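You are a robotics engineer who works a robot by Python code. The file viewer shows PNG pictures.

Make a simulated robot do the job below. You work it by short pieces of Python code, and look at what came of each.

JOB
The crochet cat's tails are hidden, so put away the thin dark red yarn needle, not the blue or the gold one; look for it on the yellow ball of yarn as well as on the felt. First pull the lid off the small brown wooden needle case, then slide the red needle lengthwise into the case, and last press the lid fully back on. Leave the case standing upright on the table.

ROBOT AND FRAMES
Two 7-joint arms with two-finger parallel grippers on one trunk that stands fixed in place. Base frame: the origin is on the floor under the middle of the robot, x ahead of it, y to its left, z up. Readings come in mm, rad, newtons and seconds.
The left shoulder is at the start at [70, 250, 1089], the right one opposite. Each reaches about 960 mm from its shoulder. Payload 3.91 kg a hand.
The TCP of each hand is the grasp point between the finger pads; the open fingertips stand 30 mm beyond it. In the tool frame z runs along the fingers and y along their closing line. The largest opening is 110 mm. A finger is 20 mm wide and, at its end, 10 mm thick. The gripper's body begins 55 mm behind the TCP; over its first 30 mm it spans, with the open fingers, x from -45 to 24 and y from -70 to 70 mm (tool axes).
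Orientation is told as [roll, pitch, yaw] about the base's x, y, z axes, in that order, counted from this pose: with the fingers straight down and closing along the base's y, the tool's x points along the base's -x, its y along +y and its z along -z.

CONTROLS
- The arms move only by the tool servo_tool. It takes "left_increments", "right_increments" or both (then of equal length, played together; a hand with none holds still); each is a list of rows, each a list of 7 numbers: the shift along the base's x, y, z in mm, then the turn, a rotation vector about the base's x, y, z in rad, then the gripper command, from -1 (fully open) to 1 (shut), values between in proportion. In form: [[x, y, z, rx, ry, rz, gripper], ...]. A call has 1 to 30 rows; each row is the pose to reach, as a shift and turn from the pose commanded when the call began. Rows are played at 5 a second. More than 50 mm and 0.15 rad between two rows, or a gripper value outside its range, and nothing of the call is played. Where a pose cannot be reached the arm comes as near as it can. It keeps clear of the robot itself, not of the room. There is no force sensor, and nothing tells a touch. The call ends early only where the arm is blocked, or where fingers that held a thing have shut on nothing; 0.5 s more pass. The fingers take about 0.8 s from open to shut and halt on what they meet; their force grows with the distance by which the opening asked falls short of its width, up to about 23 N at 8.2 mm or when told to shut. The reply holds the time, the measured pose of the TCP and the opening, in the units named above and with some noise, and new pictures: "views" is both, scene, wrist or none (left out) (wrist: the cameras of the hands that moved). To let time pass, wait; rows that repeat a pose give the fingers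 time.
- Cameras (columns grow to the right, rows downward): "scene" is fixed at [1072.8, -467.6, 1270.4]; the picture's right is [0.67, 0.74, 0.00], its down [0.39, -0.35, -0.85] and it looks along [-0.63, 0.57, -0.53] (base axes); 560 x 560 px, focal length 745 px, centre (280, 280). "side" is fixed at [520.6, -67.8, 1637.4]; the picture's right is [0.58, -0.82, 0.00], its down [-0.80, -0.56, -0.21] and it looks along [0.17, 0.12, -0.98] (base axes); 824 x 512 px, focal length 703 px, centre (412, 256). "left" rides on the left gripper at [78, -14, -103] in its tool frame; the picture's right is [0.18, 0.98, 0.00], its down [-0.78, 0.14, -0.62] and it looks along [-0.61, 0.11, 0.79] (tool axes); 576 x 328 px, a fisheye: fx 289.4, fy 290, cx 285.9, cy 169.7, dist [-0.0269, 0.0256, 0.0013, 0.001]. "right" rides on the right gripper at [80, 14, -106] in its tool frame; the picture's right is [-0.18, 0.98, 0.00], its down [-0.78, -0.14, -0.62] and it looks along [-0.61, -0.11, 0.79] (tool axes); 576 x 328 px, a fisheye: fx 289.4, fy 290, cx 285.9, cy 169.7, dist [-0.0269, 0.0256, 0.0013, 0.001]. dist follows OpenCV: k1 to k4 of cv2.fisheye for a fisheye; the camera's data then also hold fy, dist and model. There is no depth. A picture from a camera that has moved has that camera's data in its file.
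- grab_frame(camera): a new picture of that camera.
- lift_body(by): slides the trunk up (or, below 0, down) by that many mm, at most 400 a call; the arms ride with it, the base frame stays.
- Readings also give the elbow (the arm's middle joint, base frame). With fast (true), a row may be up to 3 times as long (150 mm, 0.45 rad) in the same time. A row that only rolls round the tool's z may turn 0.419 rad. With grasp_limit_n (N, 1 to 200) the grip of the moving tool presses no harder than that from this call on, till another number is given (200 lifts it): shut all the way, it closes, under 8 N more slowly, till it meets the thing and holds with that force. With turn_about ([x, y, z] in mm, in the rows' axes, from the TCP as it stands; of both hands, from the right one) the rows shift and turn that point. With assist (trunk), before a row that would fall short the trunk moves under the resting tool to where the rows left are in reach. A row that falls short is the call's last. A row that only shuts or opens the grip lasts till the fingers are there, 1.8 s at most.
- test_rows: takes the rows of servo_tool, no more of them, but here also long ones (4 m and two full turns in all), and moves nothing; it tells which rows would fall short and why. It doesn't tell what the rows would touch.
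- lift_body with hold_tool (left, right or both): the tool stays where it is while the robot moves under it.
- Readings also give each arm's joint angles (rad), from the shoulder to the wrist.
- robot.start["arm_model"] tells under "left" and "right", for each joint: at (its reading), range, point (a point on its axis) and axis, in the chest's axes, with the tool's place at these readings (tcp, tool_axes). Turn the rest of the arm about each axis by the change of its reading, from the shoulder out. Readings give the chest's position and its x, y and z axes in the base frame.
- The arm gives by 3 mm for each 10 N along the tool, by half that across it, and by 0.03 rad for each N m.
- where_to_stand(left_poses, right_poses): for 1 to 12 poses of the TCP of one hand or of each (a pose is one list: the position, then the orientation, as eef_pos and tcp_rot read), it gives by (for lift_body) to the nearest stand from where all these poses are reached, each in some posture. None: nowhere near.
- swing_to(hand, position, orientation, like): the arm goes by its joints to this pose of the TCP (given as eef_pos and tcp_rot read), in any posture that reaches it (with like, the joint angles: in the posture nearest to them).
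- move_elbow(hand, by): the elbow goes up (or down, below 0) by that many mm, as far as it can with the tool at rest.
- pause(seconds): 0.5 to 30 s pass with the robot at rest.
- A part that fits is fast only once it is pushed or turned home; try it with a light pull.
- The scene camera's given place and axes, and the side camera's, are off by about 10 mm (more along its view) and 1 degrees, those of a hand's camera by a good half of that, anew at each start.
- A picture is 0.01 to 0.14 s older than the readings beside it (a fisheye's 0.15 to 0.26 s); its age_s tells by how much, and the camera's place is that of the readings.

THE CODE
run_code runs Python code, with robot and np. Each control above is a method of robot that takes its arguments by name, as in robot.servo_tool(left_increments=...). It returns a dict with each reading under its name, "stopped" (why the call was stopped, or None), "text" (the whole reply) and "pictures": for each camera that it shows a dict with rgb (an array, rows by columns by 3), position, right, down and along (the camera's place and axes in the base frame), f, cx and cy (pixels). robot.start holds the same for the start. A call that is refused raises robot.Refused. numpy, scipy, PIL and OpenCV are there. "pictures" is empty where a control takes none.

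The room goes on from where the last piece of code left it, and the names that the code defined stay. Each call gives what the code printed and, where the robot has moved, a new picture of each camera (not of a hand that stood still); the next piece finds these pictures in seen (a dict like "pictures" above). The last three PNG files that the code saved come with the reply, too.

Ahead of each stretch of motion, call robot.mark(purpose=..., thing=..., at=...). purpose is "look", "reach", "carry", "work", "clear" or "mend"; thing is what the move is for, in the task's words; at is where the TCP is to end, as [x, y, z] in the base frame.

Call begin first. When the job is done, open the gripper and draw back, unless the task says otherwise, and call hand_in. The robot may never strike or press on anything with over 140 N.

Request:
begin()

```text
The code runs in /workdir/runs/start0.
time: 0.0
left_eef_pos: [641.1, 259.2, 1004.4]
left_tcp_rot: [-0.001, 0.001, 0.002]
left_width: 110.0
left_joint angles: [1.393, 0.675, -1.007, 1.552, 1.405, -2.012, 0.799]
left_elbow: [389.3, 488.8, 1042.5]
right_eef_pos: [628.8, -290.6, 979.9]
right_tcp_rot: [0.0, 0.002, -0.001]
right_width: 110.4
right_joint angles: [1.328, 0.756, -0.988, 1.613, -1.747, 1.984, -2.374]
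right_elbow: [366.4, -511.7, 1026.8]
trunk travel left (down, up): [-524.0, 416.0]
chest position: [5.3, 1.1, 1088.9]
chest axes: [[1.0, -0.0002, -0.0044], [0.0002, 1.0, 0.0001], [0.0044, -0.0001, 1.0]]
at 0 s; pictures: scene, right, left, side
```

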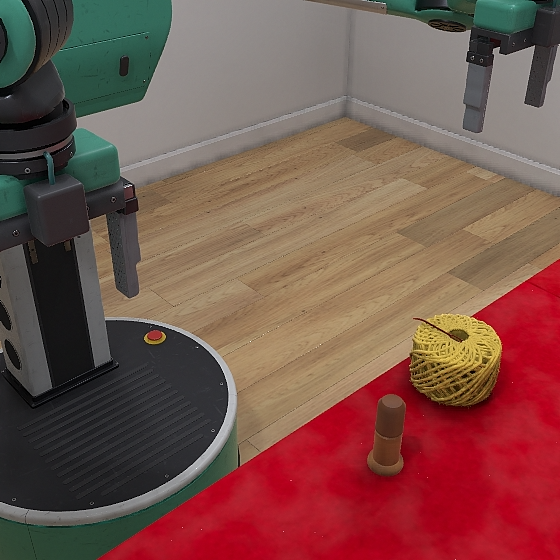

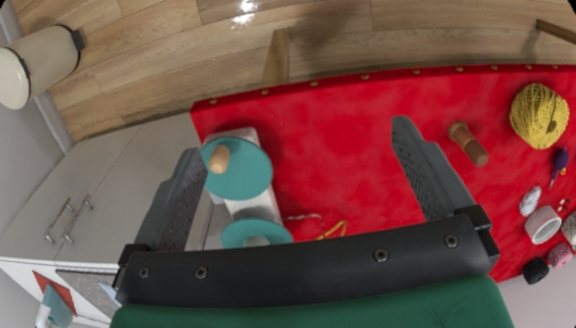

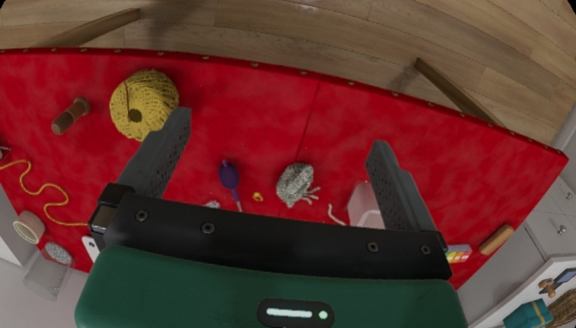

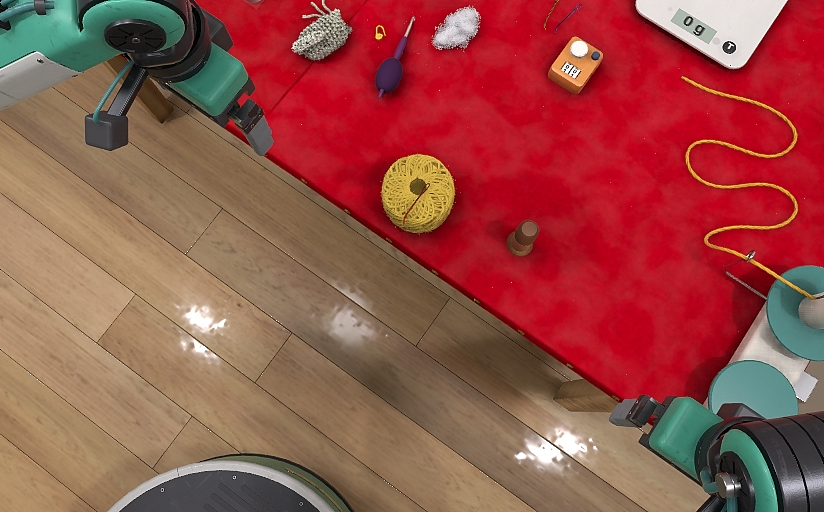

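```python
import numpy as np, cv2
from PIL import Image
S=robot.start
print(S.keys())
for k,p in S['pictures'].items():
    print(k,{a:(b if a!='rgb' else b.shape) for a,b in p.items()})
print(S['arm_model'])
def crop(p,box,s,name):
    im=Image.fromarray(p['rgb'] if isinstance(p,dict) else p).crop(box)
    im=im.resize((im.width*s,im.height*s),Image.BICUBIC); im.save(name)
P=S['pictures']
crop(P['scene'],(350,290,520,490),5,'a.png')
crop(P['side'],(370,140,560,270),6,'b.png')
crop(P['side'],(500,0,640,100),6,'c.png')
```

```text
dict_keys(['stopped', 'text', 'time', 'left_eef_pos', 'left_tcp_rot', 'left_width', 'left_joint angles', 'left_elbow', 'right_eef_pos', 'right_tcp_rot', 'right_width', 'right_joint angles', 'right_elbow', 'trunk travel left (down, up)', 'chest position', 'chest axes', 'pictures', 'arm_model'])
scene {'position': array([1072.8, -467.6, 1270.4]), 'right': array([0.6692, 0.743 , 0.    ]), 'down': array([ 0.3921, -0.3532, -0.8494]), 'along': array([-0.6311,  0.5685, -0.5277]), 'f': 745.3, 'cx': 280.0, 'cy': 280.0, 'age_s': 0.049, 'rgb': (560, 560, 3)}
right {'position': array([ 549.4, -274.7, 1085.7]), 'right': array([ 1.781e-01,  9.840e-01, -3.000e-04]), 'down': array([ 0.7758, -0.1403,  0.6152]), 'along': array([ 0.6053, -0.1098, -0.7884]), 'f': 289.4, 'cx': 285.9, 'cy': 169.7, 'fy': 290.0, 'dist': array([-0.0269,  0.0256,  0.0013,  0.001 ]), 'model': 'fisheye', 'age_s': 0.202, 'rgb': (328, 576, 3)}
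left {'position': array([ 566.,  245., 1109.]), 'right': array([-0.1781,  0.984 ,  0.0015]), 'down': array([0.7768, 0.1396, 0.614 ]), 'along': array([ 0.6041,  0.1106, -0.7893]), 'f': 289.4, 'cx': 285.9, 'cy': 169.7, 'fy': 290.0, 'dist': array([-0.0269,  0.0256,  0.0013,  0.001 ]), 'model': 'fisheye', 'age_s': 0.216, 'rgb': (328, 576, 3)}
side {'position': array([ 520.6,  -67.8, 1637.4]), 'right': array([ 0.5774, -0.8164,  0.    ]), 'down': array([-0.7988, -0.5649, -0.2069]), 'along': array([ 0.1689,  0.1195, -0.9784]), 'f': 703.4, 'cx': 412.0, 'cy': 256.0, 'age_s': 0.047, 'rgb': (512, 824, 3)}
{'left': {'at': [1.3926, 0.67492, -1.00688, 1.55177, 1.40516, -2.01289, 0.79988], 'range': [[-1.15192, 2.96706], [-0.40143, 2.56563], [-2.56563, 2.56563], [0.03491, 2.51327], [-2.86234, 2.86234], [-2.00713, 2.00713], [-3.00197, 3.00197]], 'point': [[65.2, 174.5, 0.6], [65.2, 250.1, 0.6], [157.5, 325.1, -15.6], [385.1, 486.8, -44.8], [474.5, 422.9, 3.6], [632.2, 259.9, 112.4], [632.6, 259.9, 57.4]], 'axis': [[0.0, -1.0, 0.0001], [0.173, 0.0001, 0.9849], [-0.769, -0.6248, 0.1351], [0.1827, -0.4174, -0.8901], [-0.6271, 0.6478, -0.4325], [-0.7167, -0.6973, -0.0053], [-0.0075, 0.0, 1.0]], 'slides': [False, False, False, False, False, False, False], 'tcp': [633.7, 259.9, -77.6], 'tool_axes': [[-1.0, -0.0008, -0.0075], [-0.0008, 1.0, 0.0], [0.0075, 0.0, -1.0]]}, 'right': {'at': [1.3275, 0.75538, -0.98786, 1.61338, -1.74742, 1.98392, -2.37347], 'range': [[-1.15192, 2.96706], [-0.40143, 2.56563], [-2.56563, 2.56563], [0.03491, 2.51327], [-2.86234, 2.86234], [-2.00713, 2.00713], [-3.00197, 3.00197]], 'point': [[65.2, -174.3, 0.6], [65.2, -249.9, 0.7], [150.1, -332.1, -20.0], [361.9, -512.0, -60.2], [454.2, -449.8, -15.2], [619.2, -289.7, 87.0], [619.6, -289.7, 32.0]], 'axis': [[0.0, -1.0, 0.0001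], [-0.2366, -0.0001, -0.9716], [0.7073, -0.6856, -0.1722], [-0.1692, -0.4007, 0.9005], [0.6557, 0.6364, 0.4064], [-0.6947, 0.7193, -0.0057], [0.0078, -0.0003, -1.0]], 'slides': [False, False, False, False, False, False, False], 'tcp': [620.7, -289.7, -103.0], 'tool_axes': [[-1.0, 0.0002, -0.0078], [0.0002, 1.0, -0.0003], [0.0078, -0.0003, -1.0]]}}
at 0 s; pictures: a.png, b.png, c.png
```

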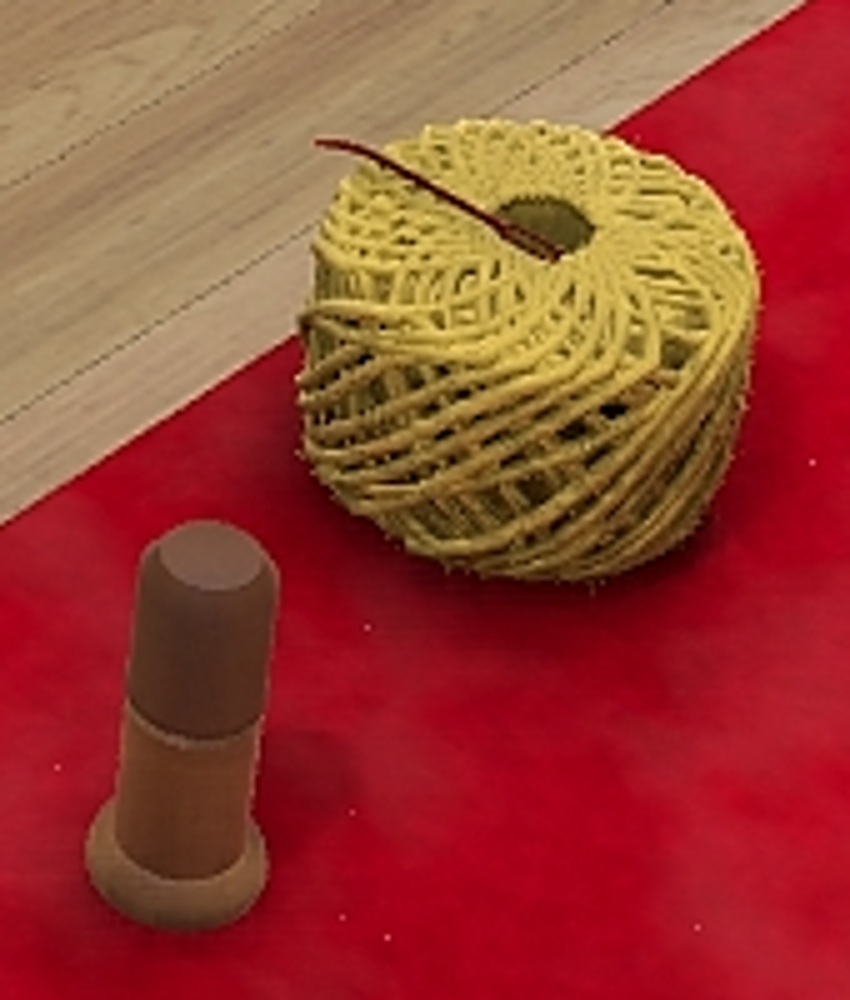

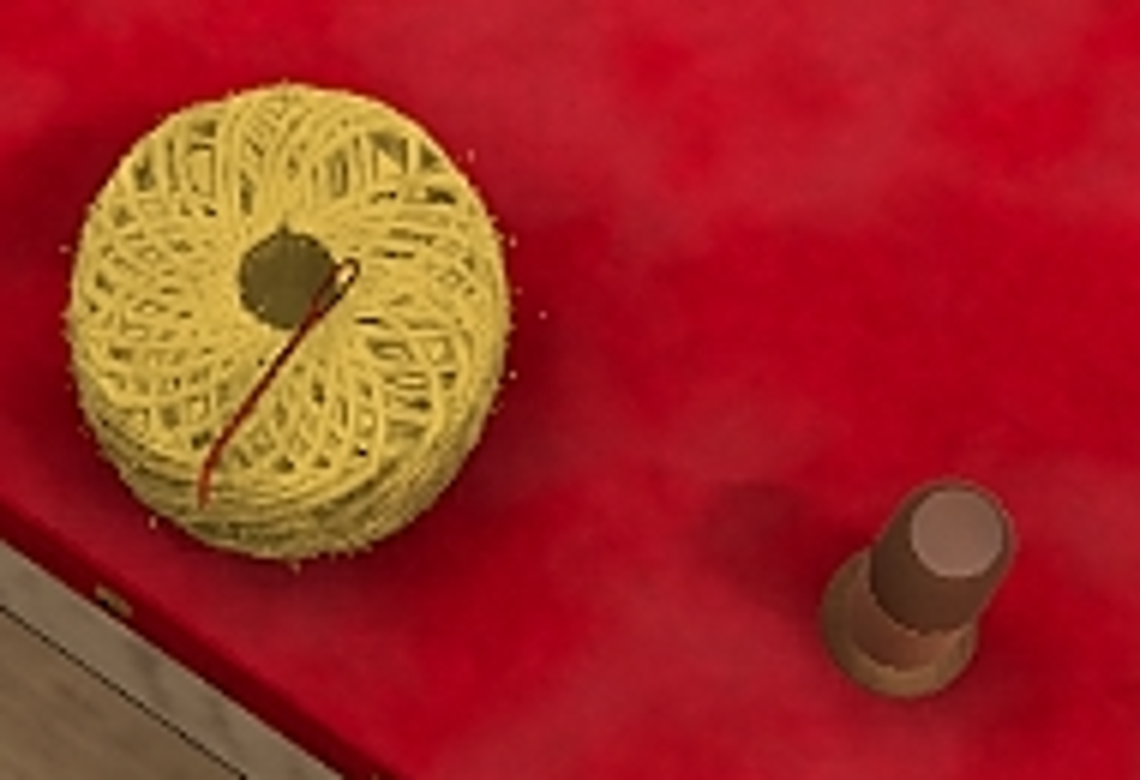

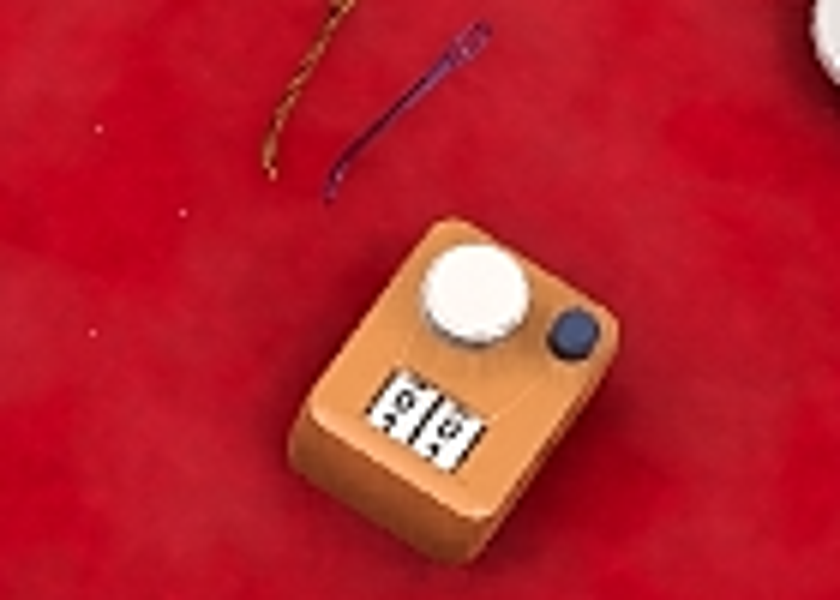

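```python
def ray(p,u,v):
    if p.get('model')=='fisheye':
        K=np.array([[p['f'],0,p['cx']],[0,p['fy'],p['cy']],[0,0,1]])
        x,y=cv2.fisheye.undistortPoints(np.array([[[u,v]]],float),K,np.array(p['dist'],float))[0,0]
    else:
        x=(u-p['cx'])/p['f'];y=(v-p['cy'])/p['f']
    d=x*np.array(p['right'])+y*np.array(p['down'])+np.array(p['along'])
    return np.array(p['position'],float),d/np.linalg.norm(d)
def proj(p,X):
    X=np.atleast_2d(np.array(X,float))-p['position']
    c=np.stack([X@p['right'],X@p['down'],X@p['along']],1)
    if p.get('model')=='fisheye':
        r=np.hypot(c[:,0],c[:,1]);th=np.arctan2(r,c[:,2]);k=p['dist']
        td=th*(1+k[0]*th**2+k[1]*th**4+k[2]*th**6+k[3]*th**8)
        return np.stack([p['cx']+p['f']*td*c[:,0]/r,p['cy']+p['fy']*td*c[:,1]/r],1).squeeze()
    return np.stack([p['cx']+p['f']*c[:,0]/c[:,2],p['cy']+p['f']*c[:,1]/c[:,2]],1).squeeze()
def tri(*rs):
    A=np.zeros((3,3));b=np.zeros(3)
    for o,d in rs:
        M=np.eye(3)-np.outer(d,d);A+=M;b+=M@o
    X=np.linalg.solve(A,b)
    return X.round(1),[round(float(np.linalg.norm(np.cross(X-o,d))),1) for o,d in rs]
def atz(r,z):
    o,d=r;return o+d*(z-o[2])/d[2]
sc=lambda x,y:ray(P['scene'],350+x/5-.5,290+y/5-.5)
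sd=lambda x,y:ray(P['side'],370+x/6-.5,140+y/6-.5)
print('tip',tri(sc(316,144),sd(203,508)))
print('bend',tri(sc(360,148),sd(213,458)))
print('eye',tri(sc(562,259),sd(354,260)))
print('lid top',tri(sc(210,555),sd(957,530)))
print('base',tri(sc(177,862),sd(900,620)))
print('hole',tri(sc(545,226),sd(288,280)))
crop(P['left'],(30,50,200,160),6,'a.png')
crop(P['right'],(420,70,576,190),6,'b.png')
```

```text
tip (array([688. ,  63.7, 824.3]), [1.8, 1.8])
bend (array([696.8,  67.4, 826.2]), [1.4, 1.4])
eye (array([747.3,  68.4, 824.7]), [1.5, 1.5])
lid top (array([766.7, -61.8, 835.9]), [1.1, 1.1])
base (array([766.3, -62. , 761. ]), [1.4, 1.4])
hole (array([736.8,  77.3, 822.9]), [1.6, 1.6])
at 0 s; pictures: a.png, b.png
```

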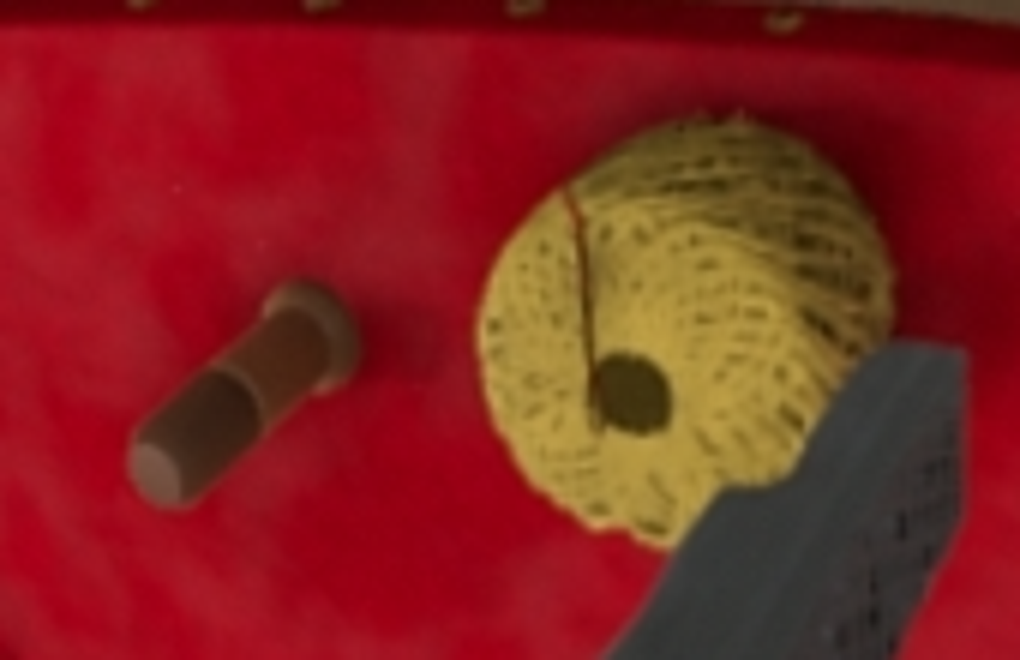

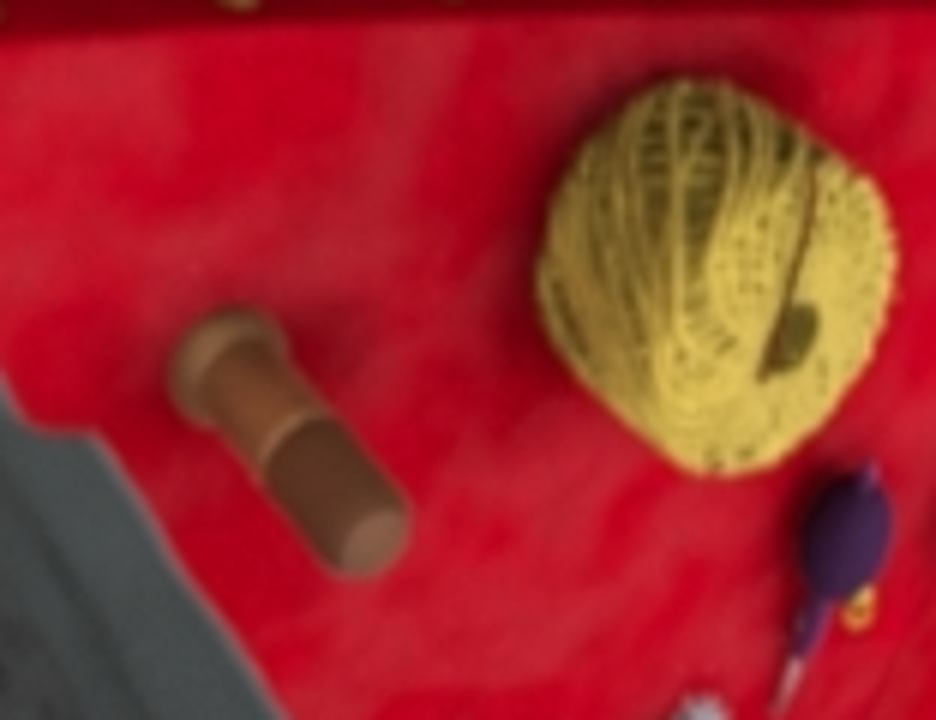

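```python
from scipy.spatial.transform import Rotation as Rot
from PIL import ImageDraw
R0=np.diag([-1.,1,-1])
def RR(rpy): return Rot.from_euler('xyz',rpy).as_matrix()@R0
def rpy(R): return Rot.from_matrix(R@R0.T).as_euler('xyz')
def pose(s,h): return np.array(s[h+'_eef_pos'],float),RR(s[h+'_tcp_rot'])
def tips(s,h):
    t,R=pose(s,h);w=s[h+'_width']/2
    return [np.array([t+R@[x,sg*y,30] for x,y in((-10,w),(10,w),(10,w+10),(-10,w+10),(-10,w))]) for sg in(1,-1)]
def view(p,box,s,lines=(),pts=(),gam=1.0):
    a=(255*(p['rgb']/255.)**gam).astype(np.uint8)
    im=Image.fromarray(a).crop(box);im=im.resize((im.width*s,im.height*s),Image.BICUBIC)
    d=ImageDraw.Draw(im)
    for L in lines:
        q=(proj(p,L)+.5-box[:2])*s; d.line([tuple(x) for x in q],fill=(0,255,255))
    for X in pts:
        q=(proj(p,X)+.5-box[:2])*s; d.ellipse([q[0]-3,q[1]-3,q[0]+3,q[1]+3],outline=(0,255,0))
    return im
def cat(ims,name):
    W=sum(i.width for i in ims);H=max(i.height for i in ims);o=Image.new('RGB',(W,H));x=0
    for i in ims:o.paste(i,(x,0));x+=i.width
    o.save(name)
L=tips(S,'left')+tips(S,'right')
cat([view(P['scene'],(90,200,160,310),7,L,gam=.7),view(P['scene'],(450,40,560,150),7,L,gam=.7)],'a.png')
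cat([view(P['side'],(70,60,290,170),4,L,gam=.7),view(P['side'],(590,380,680,450),7,L,gam=.7)],'b.png')
cat([view(P['left'],(150,90,210,170),6,L[:2],gam=.6),view(P['left'],(350,120,410,200),6,L[:2],gam=.6),view(P['right'],(160,130,220,210),6,L[2:],gam=.6),view(P['right'],(380,100,440,180),6,L[2:],gam=.6)],'c.png')
for u,v in((100,558),(350,395),(559,259)): print('edge scene',atz(ray(P['scene'],u,v),755))
for u,v in((370,226),(438,270),(240,128),(610,390)): print('edge side',atz(ray(P['side'],u,v),755))
lf=lambda x,y:ray(P['left'],30+x/6-.5,50+y/6-.5)
rt=lambda x,y:ray(P['right'],420+x/6-.5,70+y/6-.5)
print('lid',tri(lf(155,473),rt(374,541)),tri(lf(155,473),rt(374,541),sc(210,555),sd(957,530)))
print('hole',tri(lf(632,394),rt(792,338)),tri(lf(632,394),rt(792,338),sc(545,226),sd(288,280)))
```

```text
edge scene [ 678.27449285 -310.56848161  755.        ]
edge scene [675.55154028 -10.86061651 755.        ]
edge scene [672.12043583 408.77170525 755.        ]
edge side [673.94292401 107.24666578 755.        ]
edge side [677.1783104    2.32347494 755.        ]
edge side [682.93594604 327.95823093 755.        ]
edge side [ 676.00886001 -256.73002227  755.        ]
lid (array([773.8, -53.9, 824.6]), [4.3, 4.3]) (array([768.7, -57.5, 829.3]), [8.1, 5.2, 5.0, 5.1])
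hole (array([743.5,  84.9, 814.3]), [2.7, 2.7]) (array([738.9,  81.3, 818.2]), [5.9, 4.6, 3.9, 4.7])
at 0 s; pictures: a.png, b.png, c.png
```

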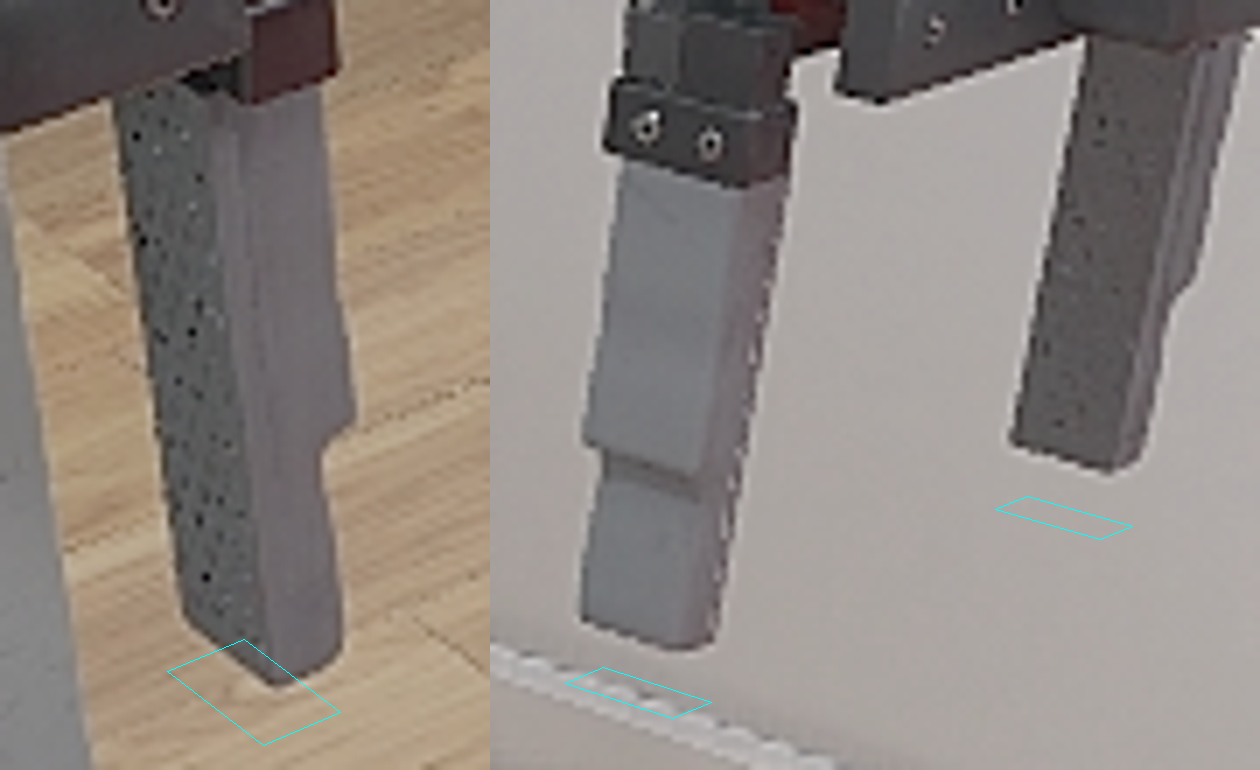

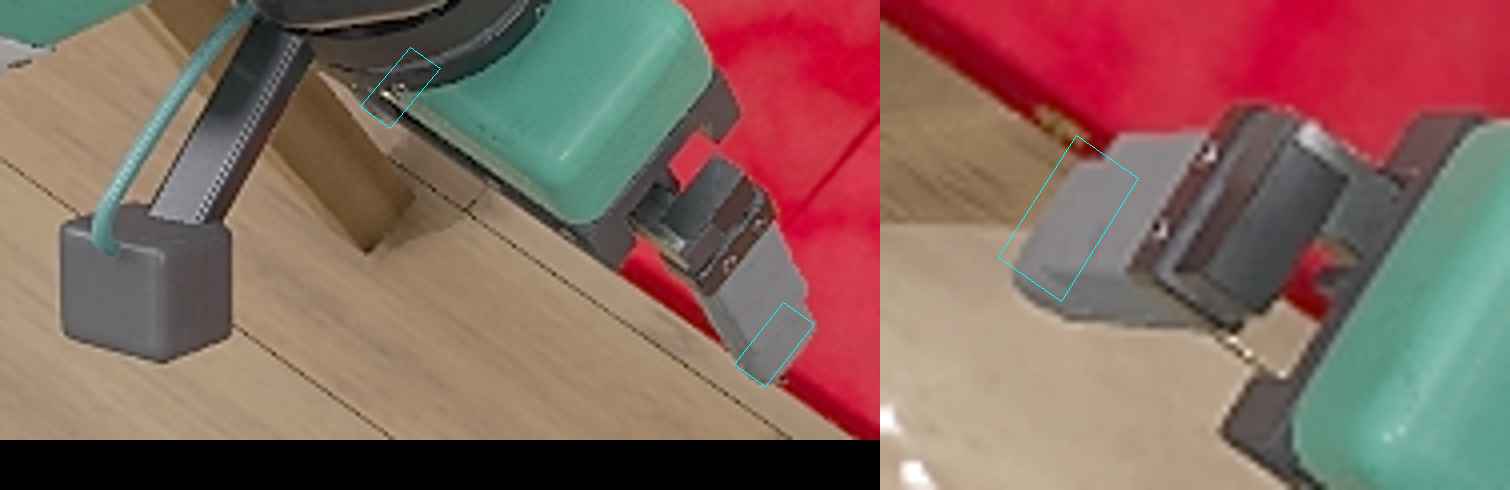

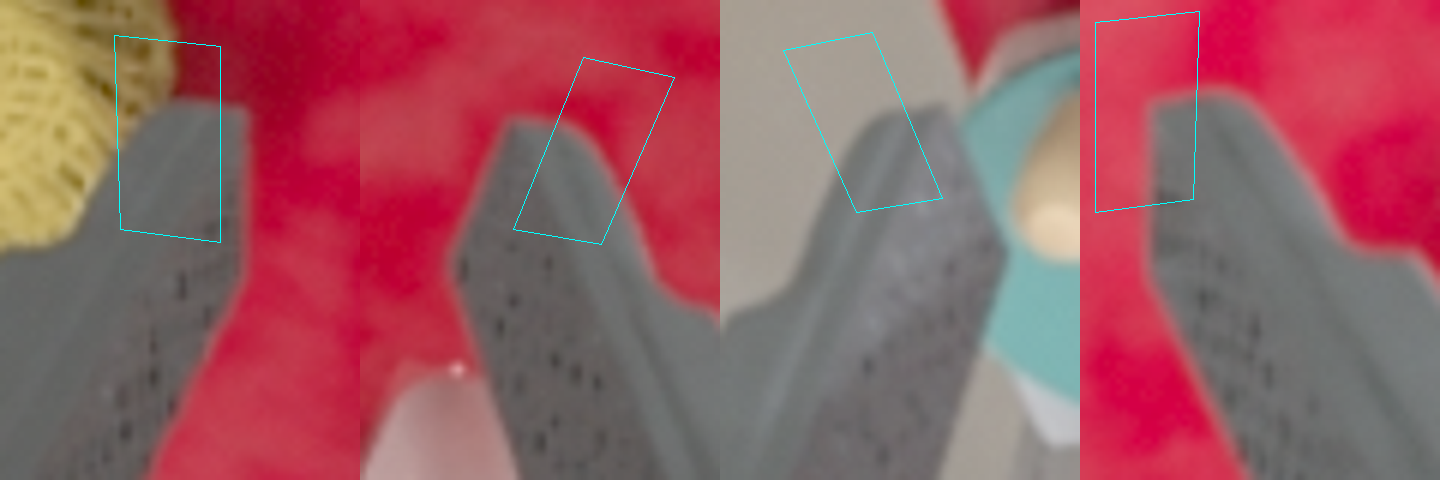

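```python
def grab(c,n=4):
    rs=[robot.grab_frame(camera=c) for _ in range(n)]
    p=dict(rs[-1]['pictures'][c]);p['rgb']=np.mean([r['pictures'][c]['rgb'] for r in rs],0).round().astype(np.uint8)
    return p,rs
p,rs=grab('left',3)
print(rs[0].keys()); 
for r in rs: print(r['text'],r['pictures']['left']['position'])
view(P['left'],(0,30,400,260),4,gam=.7).save('a.png')
view(P['right'],(180,40,576,300),4,gam=.8).save('b.png')
view(P['side'],(224,0,824,420),3,gam=.8).save('c.png')
```

```text
dict_keys(['stopped', 'text', 'taken', 'pictures'])
taken [ 566.  245. 1109.]
taken [ 566.  245. 1109.]
taken [ 566.  245. 1109.]
at 0 s; pictures: a.png, b.png, c.png
```

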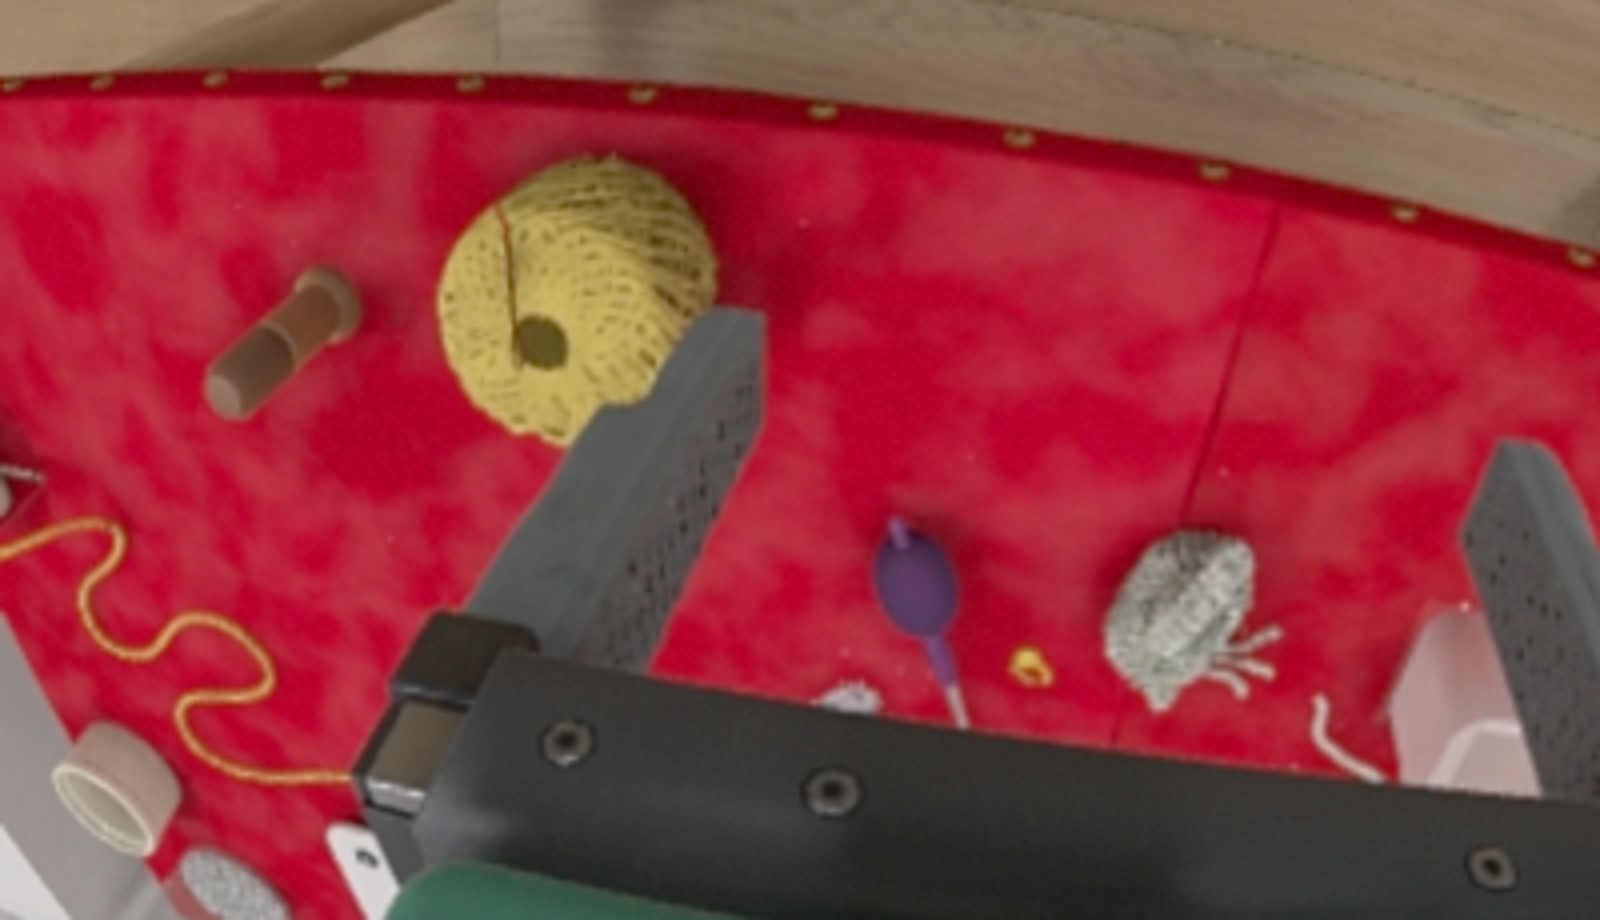

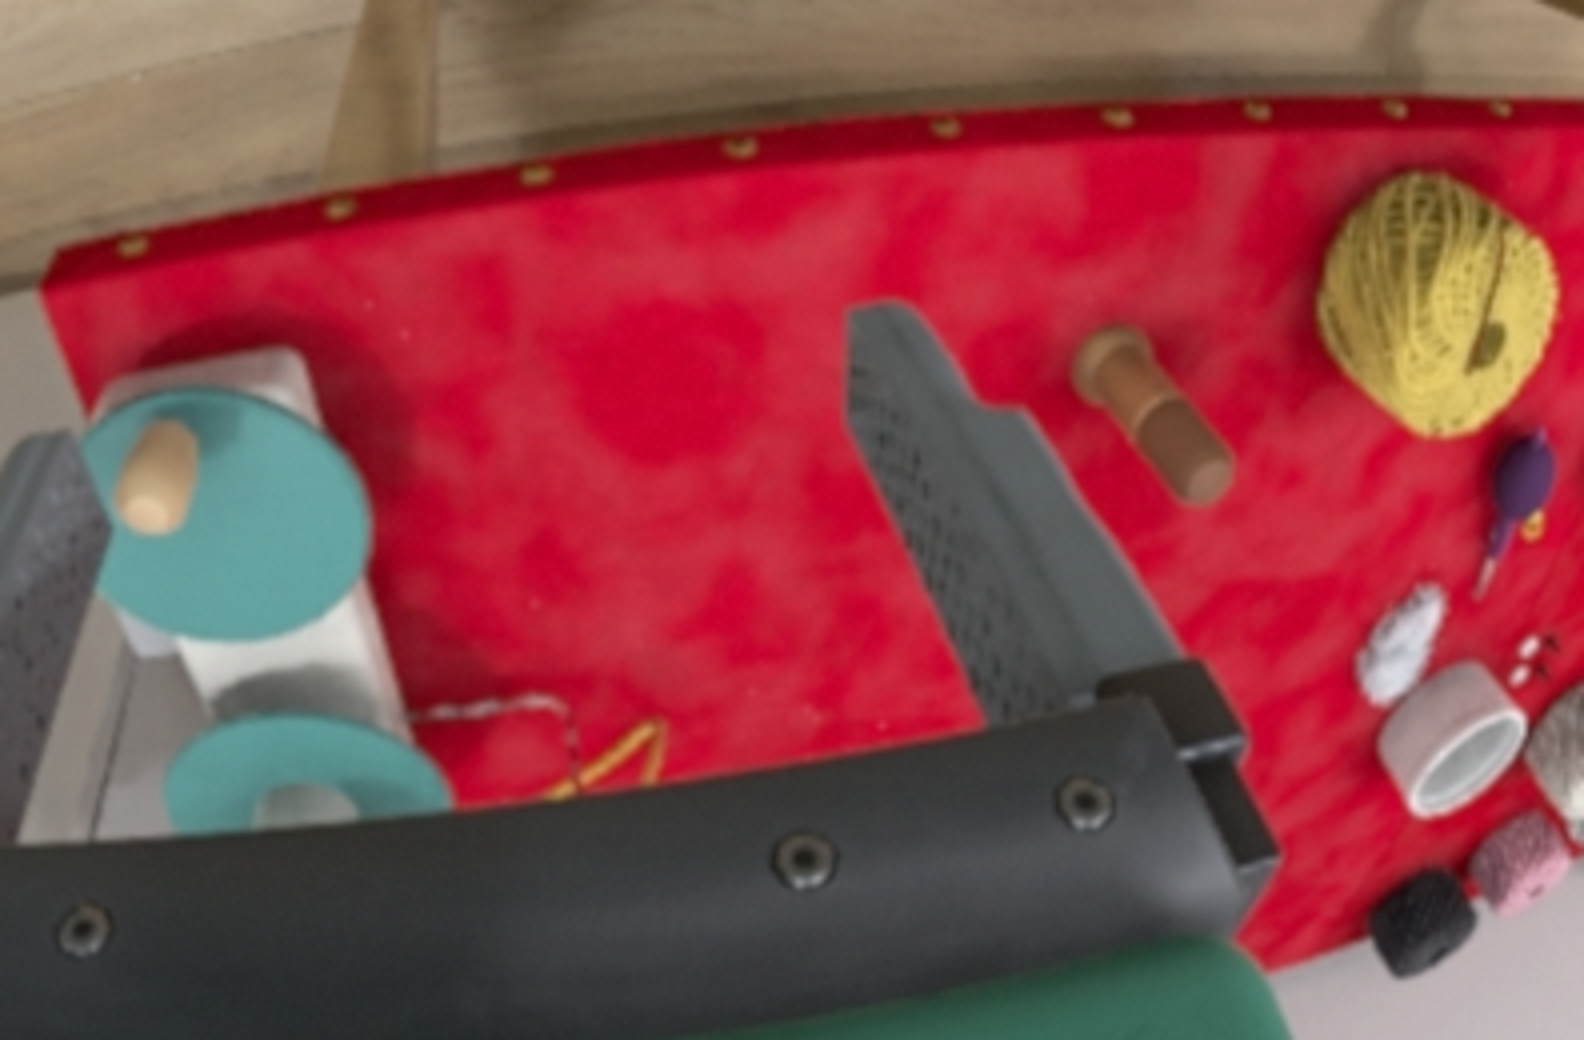

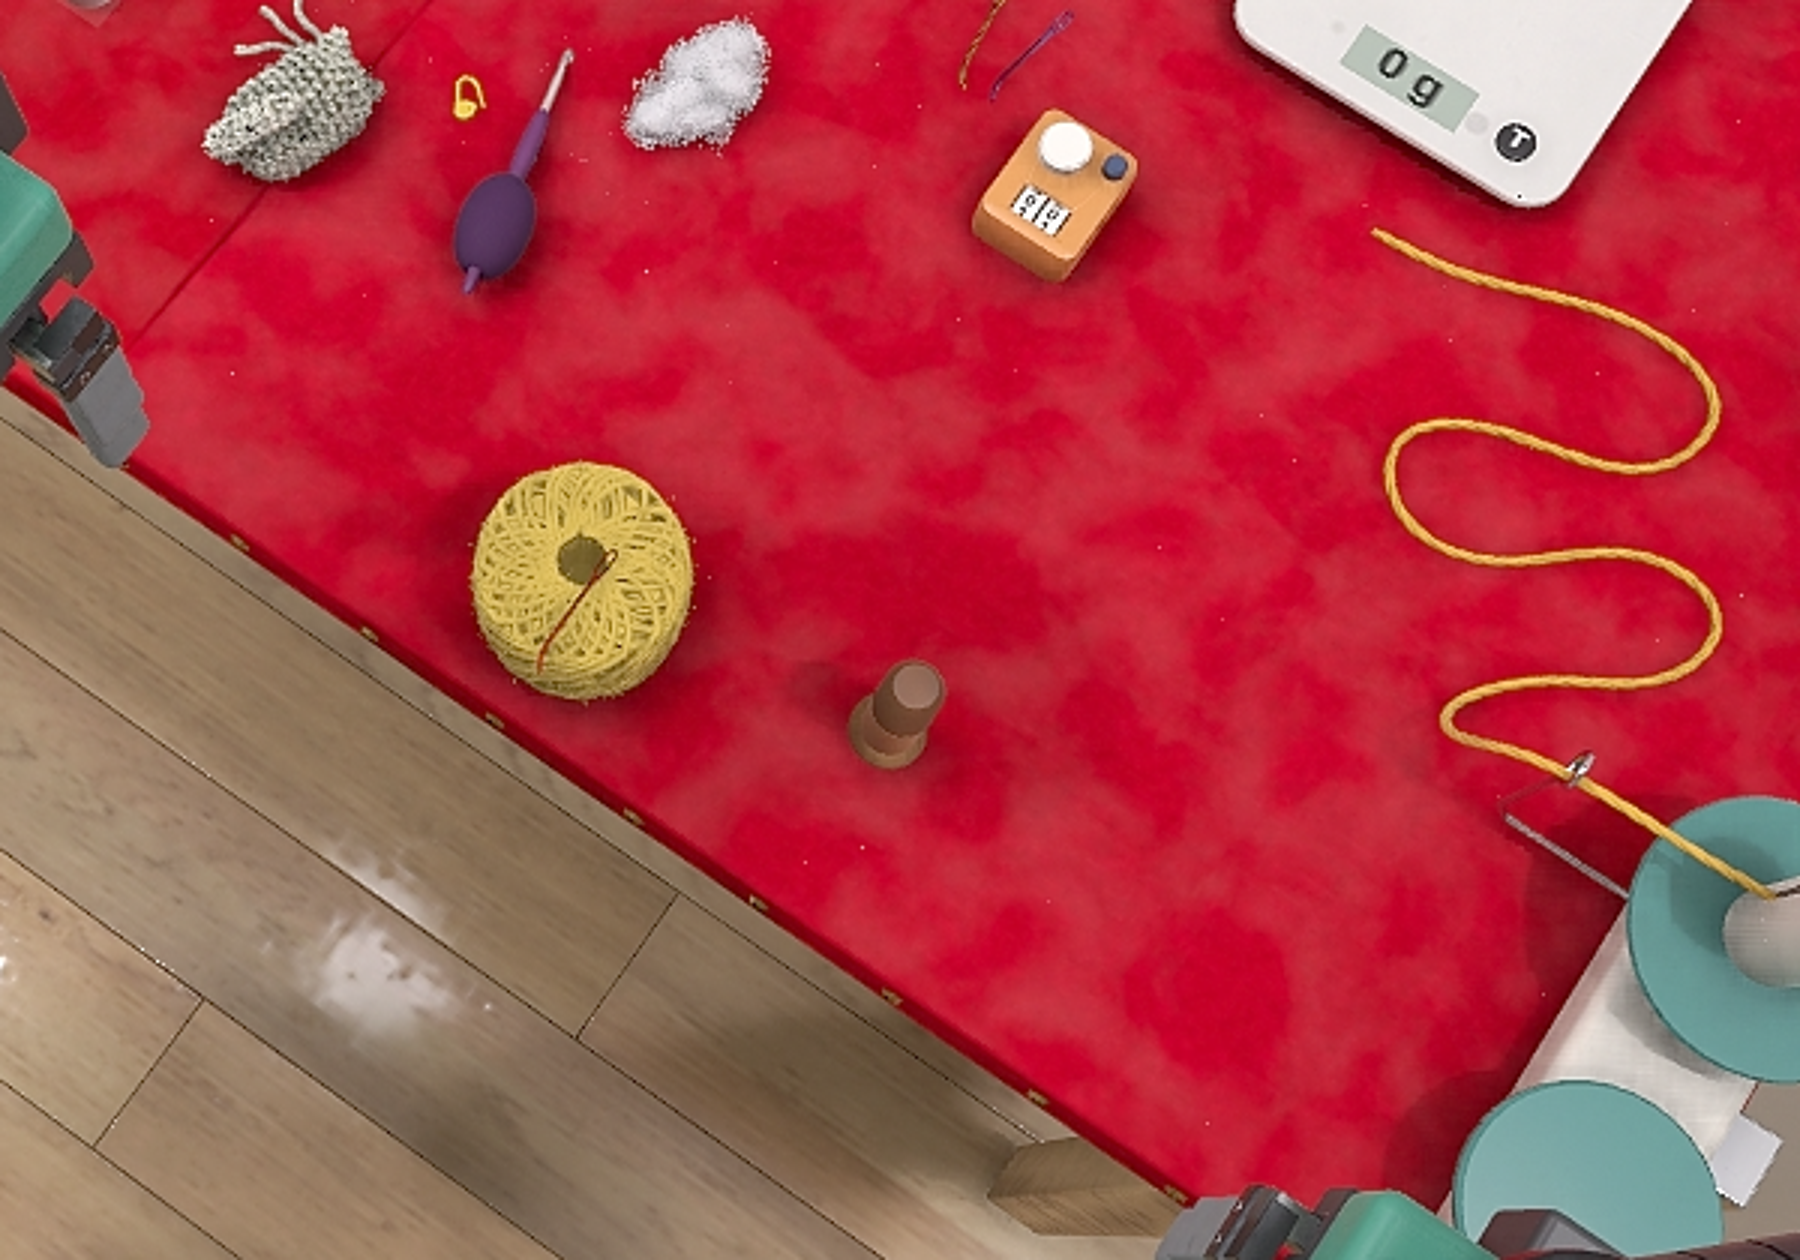

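```python
from scipy.optimize import least_squares
def px(box,s,x,y): return (box[0]+x/s-.5,box[1]+y/s-.5)
FR={'0':(S,P)}
OBS=[]  # frame, cam, name, u,v, sigma
def ob(fr,cam,box,s,d,sig=.5,off=0):
    for n,(x,y) in d.items(): OBS.append((fr,cam,n,*px(box,s,x-off,y),sig))
for cam,box,s,l in(('side',(224,0),3,[(240,542),(369,633),(494,719),(632,816),(758,903),(891,996),(1037,1098),(1175,1193)]),
  ('left',(0,30),4,[(10,84),(102,81),(217,78),(335,80),(470,83),(642,94),(822,110),(1018,137)]),
  ('right',(180,40),4,[(537,175),(740,148),(947,127),(1118,118),(1258,110),(1395,108),(1500,108)])):
    print(cam,[atz(ray(P[cam],*px(box,s,*q)),735)[:2].round() for q in l])
```

```text
side [array([677., 221.]), array([677., 149.]), array([677.,  81.]), array([676.,   7.]), array([676., -59.]), array([ 676., -128.]), array([ 676., -203.]), array([ 676., -271.])]
left [array([ 678., -247.]), array([ 679., -180.]), array([ 679., -108.]), array([681., -44.]), array([681.,  19.]), array([683.,  90.]), array([683., 156.]), array([685., 224.])]
right [array([ 687., -263.]), array([ 686., -196.]), array([ 686., -122.]), array([686., -53.]), array([685.,  12.]), array([685.,  87.]), array([685., 154.])]
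at 0 s; pictures: none, as the robot has not moved
```

```python
OBS.clear()
ob('0','side',(224,0),3,dict(T1=(240,542),T2=(369,633),T3=(494,719),T4=(632,816),T5=(758,903),T6=(891,996),T7=(1037,1098),T8=(1175,1193),hook=(469,291),hook2=(544,112),mark=(465,108)),.7)
ob('0','left',(0,30),4,dict(T8=(10,84),T7=(102,81),T6=(217,78),T5=(335,80),T4=(470,83),T3=(642,94),T2=(822,110),T1=(1018,137),hook=(896,521),hook2=(951,688),mark=(1027,660)),.7)
ob('0','right',(180,40),4,dict(T8=(537,175),T7=(740,148),T6=(947,127),T5=(1118,118),T4=(1258,110),T3=(1395,108),T2=(1500,108),hook=(1543,431),hook2=(1491,560)),.7)
ob('0','scene',(350,290),5,dict(tip=(316,144),eye=(562,259),lid=(210,555),hole=(545,226)))
ob('0','side',(370,140),6,dict(tip=(203,508),eye=(354,260),lid=(957,530),hole=(288,280)))
ob('0','left',(30,50),6,dict(lid=(155,473),hole=(632,394),tip=(563,188),eye=(598,435)))
ob('0','right',(420,70),6,dict(lid=(374,541),hole=(792,338),eye=(764,381)))
ob('0','scene',(350,290),5,dict(base=(177,862)),1);ob('0','side',(370,140),6,dict(base=(900,620)),1)
ob('0','left',(30,50),6,dict(base=(312,336)),1);ob('0','right',(420,70),6,dict(base=(228,368)),1)
# tool points: name '@hand:sx:sy:o' = finger tip corner
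ob('0','left',(150,90),6,{'@left:1:-1:0':(248,106),'@left:-1:-1:0':(243,285)})
ob('0','left',(350,120),6,{'@left:1:1:0':(510,118),'@left:-1:1:0':(447,268)},off=360)
ob('0','right',(160,130),6,{'@right:1:-1:0':(946,103),'@right:-1:-1:0':(1009,252)},off=720)
ob('0','right',(380,100),6,{'@right:1:1:0':(1150,98),'@right:-1:1:0':(1147,268)},off=1080)
ob('0','scene',(90,200),7,{'@right:1:1:0':(183,620),'@right:-1:1:0':(272,690)},.7)
ob('0','scene',(450,40),7,{'@left:1:1:0':(1010,445),'@left:-1:1:0':(1110,474),'@left:-1:-1:0':(716,640)},.7,off=490)
ob('0','side',(590,380),7,{'@right:1:1:0':(1066,322)},1.5,off=880)
ob('0','side',(70,60),4,{'@left:1:-1:0':(771,387)},1.2)
ob('0','left',(0,30),4,{'#left:1:-1':(568,742),'#left:0:-1':(832,791),'#left:0:1':(1491,867)},.4)
ob('0','left',(0,0),1,{'#left:1:1':(426.7,250.5)},.8)
ob('0','right',(180,40),4,{'#right:0:-1':(84,930),'#right:0:1':(804,860),'#right:1:1':(1085,804)},.4)
ob('0','right',(0,0),1,{'#right:1:-1':(143.7,273.5)},.8)
CAMS=['scene','side','left','right']
MOUNT={}
for h in('left','right'):
    t,R=pose(S,h);p=P[h]
    MOUNT[h]=(R.T@(p['position']-t),R.T@np.array([p['right'],p['down'],p['along']]).T)
print(MOUNT)
def corr(p,c):
    q=dict(p);A=np.array([p['right'],p['down'],p['along']]).T
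    q['position']=p['position']+A@c[:3];B=A@Rot.from_rotvec(c[3:6]).as_matrix()
    q['right'],q['down'],q['along']=B.T;q['f']=p['f']*(1+c[6])
    if 'fy' in p:q['fy']=p['fy']*(1+c[6])
    return q
def BA(verbose=True,fs=.004):
    global C,W,G
    names=sorted({o[2] for o in OBS if o[2][0] not in'@#'})
    X0=[tri(*[ray(FR[o[0]][1][o[1]],o[3],o[4]) for o in OBS if o[2]==n])[0] for n in names]
    g0=[9.5,30,24,-62,25,50]
    x0=np.r_[np.zeros(28),g0,np.ravel(X0)]
    def res(x):
        c=dict(zip(CAMS,x[:28].reshape(4,7)));g=x[28:34];X=dict(zip(names,x[34:].reshape(-1,3)));r=[];ch={}
        for fr,cam,n,u,v,sg in OBS:
            if (fr,cam) not in ch: ch[fr,cam]=corr(FR[fr][1][cam],c[cam])
            s=FR[fr][0]
            if n[0] in '@#':
                a=n[1:].split(':');h=a[0]
                if (fr,h,1) not in ch: ch[fr,h,1]=pose(s,h)
                t,R=ch[fr,h,1]
                if n[0]=='@': Q=t+R@[float(a[1])*g[0],float(a[2])*(s[h+'_width']/2+float(a[3])),g[1]]
                else: Q=t+R@[g[2],float(a[2])*g[4+int(a[1])],g[3]]
            else:Q=X[n]
            r+=list((proj(ch[fr,cam],Q)-[u,v])/sg)
        for k in CAMS:
            f=1 if k in('scene','side') else .6
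            r+=list(c[k]/np.array([7*f,7*f,12*f,.012*f,.012*f,.012*f,fs]))
        r+=list((g-g0)/np.array([.7,.3,2,10,10,10]))
        return np.array(r)
    o=least_squares(res,x0,loss='soft_l1',f_scale=2,x_scale='jac');x=o.x
    C=dict(zip(CAMS,x[:28].reshape(4,7)));G=x[28:34];W=dict(zip(names,x[34:].reshape(-1,3)))
    sdv=np.sqrt(np.diag(np.linalg.inv(o.jac.T@o.jac)))[34:].reshape(-1,3)
    r=res(x)
    for k in CAMS:print(k,C[k].round(4))
    print('G',G.round(2),'cost',o.cost,len(r)-len(x))
    for n,s_ in zip(names,sdv):
        if verbose or n[0]!='T':print(n,W[n].round(1),s_.round(1))
    for i,ob_ in enumerate(OBS):
        if np.abs(r[2*i:2*i+2]).max()>2:print('res',ob_[:3],(r[2*i:2*i+2]*ob_[5]).round(1))
np.set_printoptions(suppress=True,linewidth=150)
BA()
```

```text
{'left': (array([  75.2328122 ,  -14.15428948, -104.51071743]), array([[ 0.17613306, -0.77646326, -0.60510899],
       [ 0.98435242,  0.13743128,  0.11018022],
       [-0.00230822, -0.61491451,  0.7885855 ]])), 'right': (array([  79.62730132,   15.82059206, -105.64095679]), array([[-1.77116157e-01, -7.74707961e-01, -6.06985085e-01],
       [ 9.84177608e-01, -1.39524130e-01, -1.09194645e-01],
       [-5.42321861e-05, -6.16750648e-01,  7.87187605e-01]]))}
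scene [ 1.516  -5.5343 -4.6406 -0.0191 -0.0029 -0.0025  0.0011]
side [-3.1878 -6.118  -0.7335 -0.0051  0.002  -0.0029  0.002 ]
left [  1.8735  -2.5061 -14.8121   0.0019   0.0055  -0.0137  -0.0012]
right [-5.5753 -4.787  -3.0316  0.0067 -0.005  -0.0001 -0.0006]
G [  9.57  30.01  24.05 -64.06  24.23  44.22] cost 39.40706947876558 98
T1 [677.  223.2 733.3] [1.6 1.  3.9]
T2 [677.7 152.3 729.3] [1.3 0.9 1.8]
T3 [677.8  83.6 730.3] [1.3 0.9 1.7]
T4 [677.8   9.  729.4] [1.3 0.9 1.6]
T5 [678.1 -57.4 730.4] [1.3 0.9 1.7]
T6 [ 678.2 -126.5  728.6] [1.3 0.8 1.9]
T7 [ 678.1 -201.3  730. ] [1.4 0.8 2.2]
T8 [ 677.9 -269.5  732. ] [1.5 0.9 2.6]
base [769.3 -60.7 749.9] [1.3 1.  1.5]
eye [749.3  71.3 814. ] [0.9 0.7 0.9]
hole [738.8  80.1 812. ] [0.9 0.7 0.9]
hook [820.5 199.5 771.3] [1.6 1.  2.1]
hook2 [917.3 227.1 755.9] [1.9 1.3 2.4]
lid [768.8 -60.2 826. ] [0.9 0.7 1. ]
mark [899.7 259.3 750.3] [2.5 1.4 3.6]
tip [689.9  66.4 812.9] [0.9 0.7 0.9]
res ('0', 'left', '@left:-1:-1:0') [ 0.3 -1.1]
res ('0', 'right', '@right:-1:1:0') [0.2 1. ]
res ('0', 'side', '@left:1:-1:0') [-7.2 -4.1]
at 0 s; pictures: none, as the robot has not moved
```

```python
OBS[:]=[o for o in OBS if not(o[1]=='side' and o[2].startswith('@left'))]
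BA(False)
def cp(p,c): return corr(p,C[c])
def circ(c,z,r,n=40): return np.array([[c[0]+r*np.cos(a),c[1]+r*np.sin(a),z] for a in np.linspace(0,2*np.pi,n)])
ps,_=grab('scene',6);pd,_=grab('side',6)
c0=W['lid'][:2].copy()
Ls=[circ(c0,826,9),circ(c0,822,12.3),circ(c0,789,12.3),circ(c0,753,12),circ(c0,749,17),circ(c0,745,17)]
cat([view(cp(ps,'scene'),(360,388,415,482),10,Ls,gam=.6),view(cp(ps,'scene'),(360,388,415,482),10,gam=.6),view(cp(pd,'side'),(500,212,546,262),12,Ls,gam=.6)],'a.png')
cat([view(cp(ps,'scene'),(405,305,475,355),11,gam=.8),view(cp(pd,'side'),(395,172,440,230),14,gam=.8)],'b.png')
CMD={h:pose(S,h) for h in('left','right')}
def Rp(pitch,yaw=0): return RR([0,np.radians(pitch),np.radians(yaw)])
def gw(w): return 1-2*w/110
def rows_to(h,wps,frm=None):
    t0,R_0=CMD[h]
    return [list(np.array(t,float)-t0)+list(Rot.from_matrix(R@R_0.T).as_rotvec())+[float(g)] for t,R,g in wps]
print(robot.test_rows(left_increments=rows_to('left',[((660,40,900),Rp(-45),0),((690,-60,815),Rp(-66),0),((755,-60,779),Rp(-66),0),((690,-60,830),Rp(-66),0),((700,20,920),Rp(-25),0),((725,70,842),Rp(0),0),((725,70,900),Rp(0),0),((740,-60,860),Rp(-90),0),((740,-60,820),Rp(-90),0)]))['text'])
print(robot.test_rows(right_increments=rows_to('right',[((769,-60,900),Rp(0),0),((769,-60,830),Rp(0),0),((769,-60,880),Rp(0),0),((769,-230,880),Rp(0),0)]))['text'])
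```

```text
scene [ 2.2386 -4.0816 -4.2725 -0.017  -0.0042 -0.0008  0.0006]
side [ 0.309  -1.7279  3.2854 -0.0006 -0.0012 -0.0035  0.0005]
left [  2.0668  -2.5067 -14.9843   0.002    0.0041  -0.0138  -0.0006]
right [-5.6695 -4.7613 -3.3108  0.0068 -0.0045 -0.0002  0.0011]
G [  9.58  30.01  24.35 -64.31  24.14  44.07] cost 24.428903778694004 96
base [769.1 -61.1 750. ] [1.3 1.  1.5]
eye [749.2  70.6 814. ] [0.9 0.7 0.9]
hole [738.7  79.4 812. ] [0.8 0.7 0.9]
hook [820.5 198.9 771.1] [1.6 1.  2.1]
hook2 [917.3 226.7 755.8] [1.9 1.3 2.4]
lid [768.7 -60.7 826. ] [0.9 0.7 1. ]
mark [899.5 258.7 750.6] [2.5 1.4 3.6]
tip [689.8  65.7 813. ] [0.9 0.7 0.9]
res ('0', 'left', '@left:-1:-1:0') [ 0.4 -1.1]
res ('0', 'right', '@right:-1:1:0') [0.2 1.1]
every row is in reach
every row is in reach
at 0 s; pictures: scene, side, a.png, b.png
```

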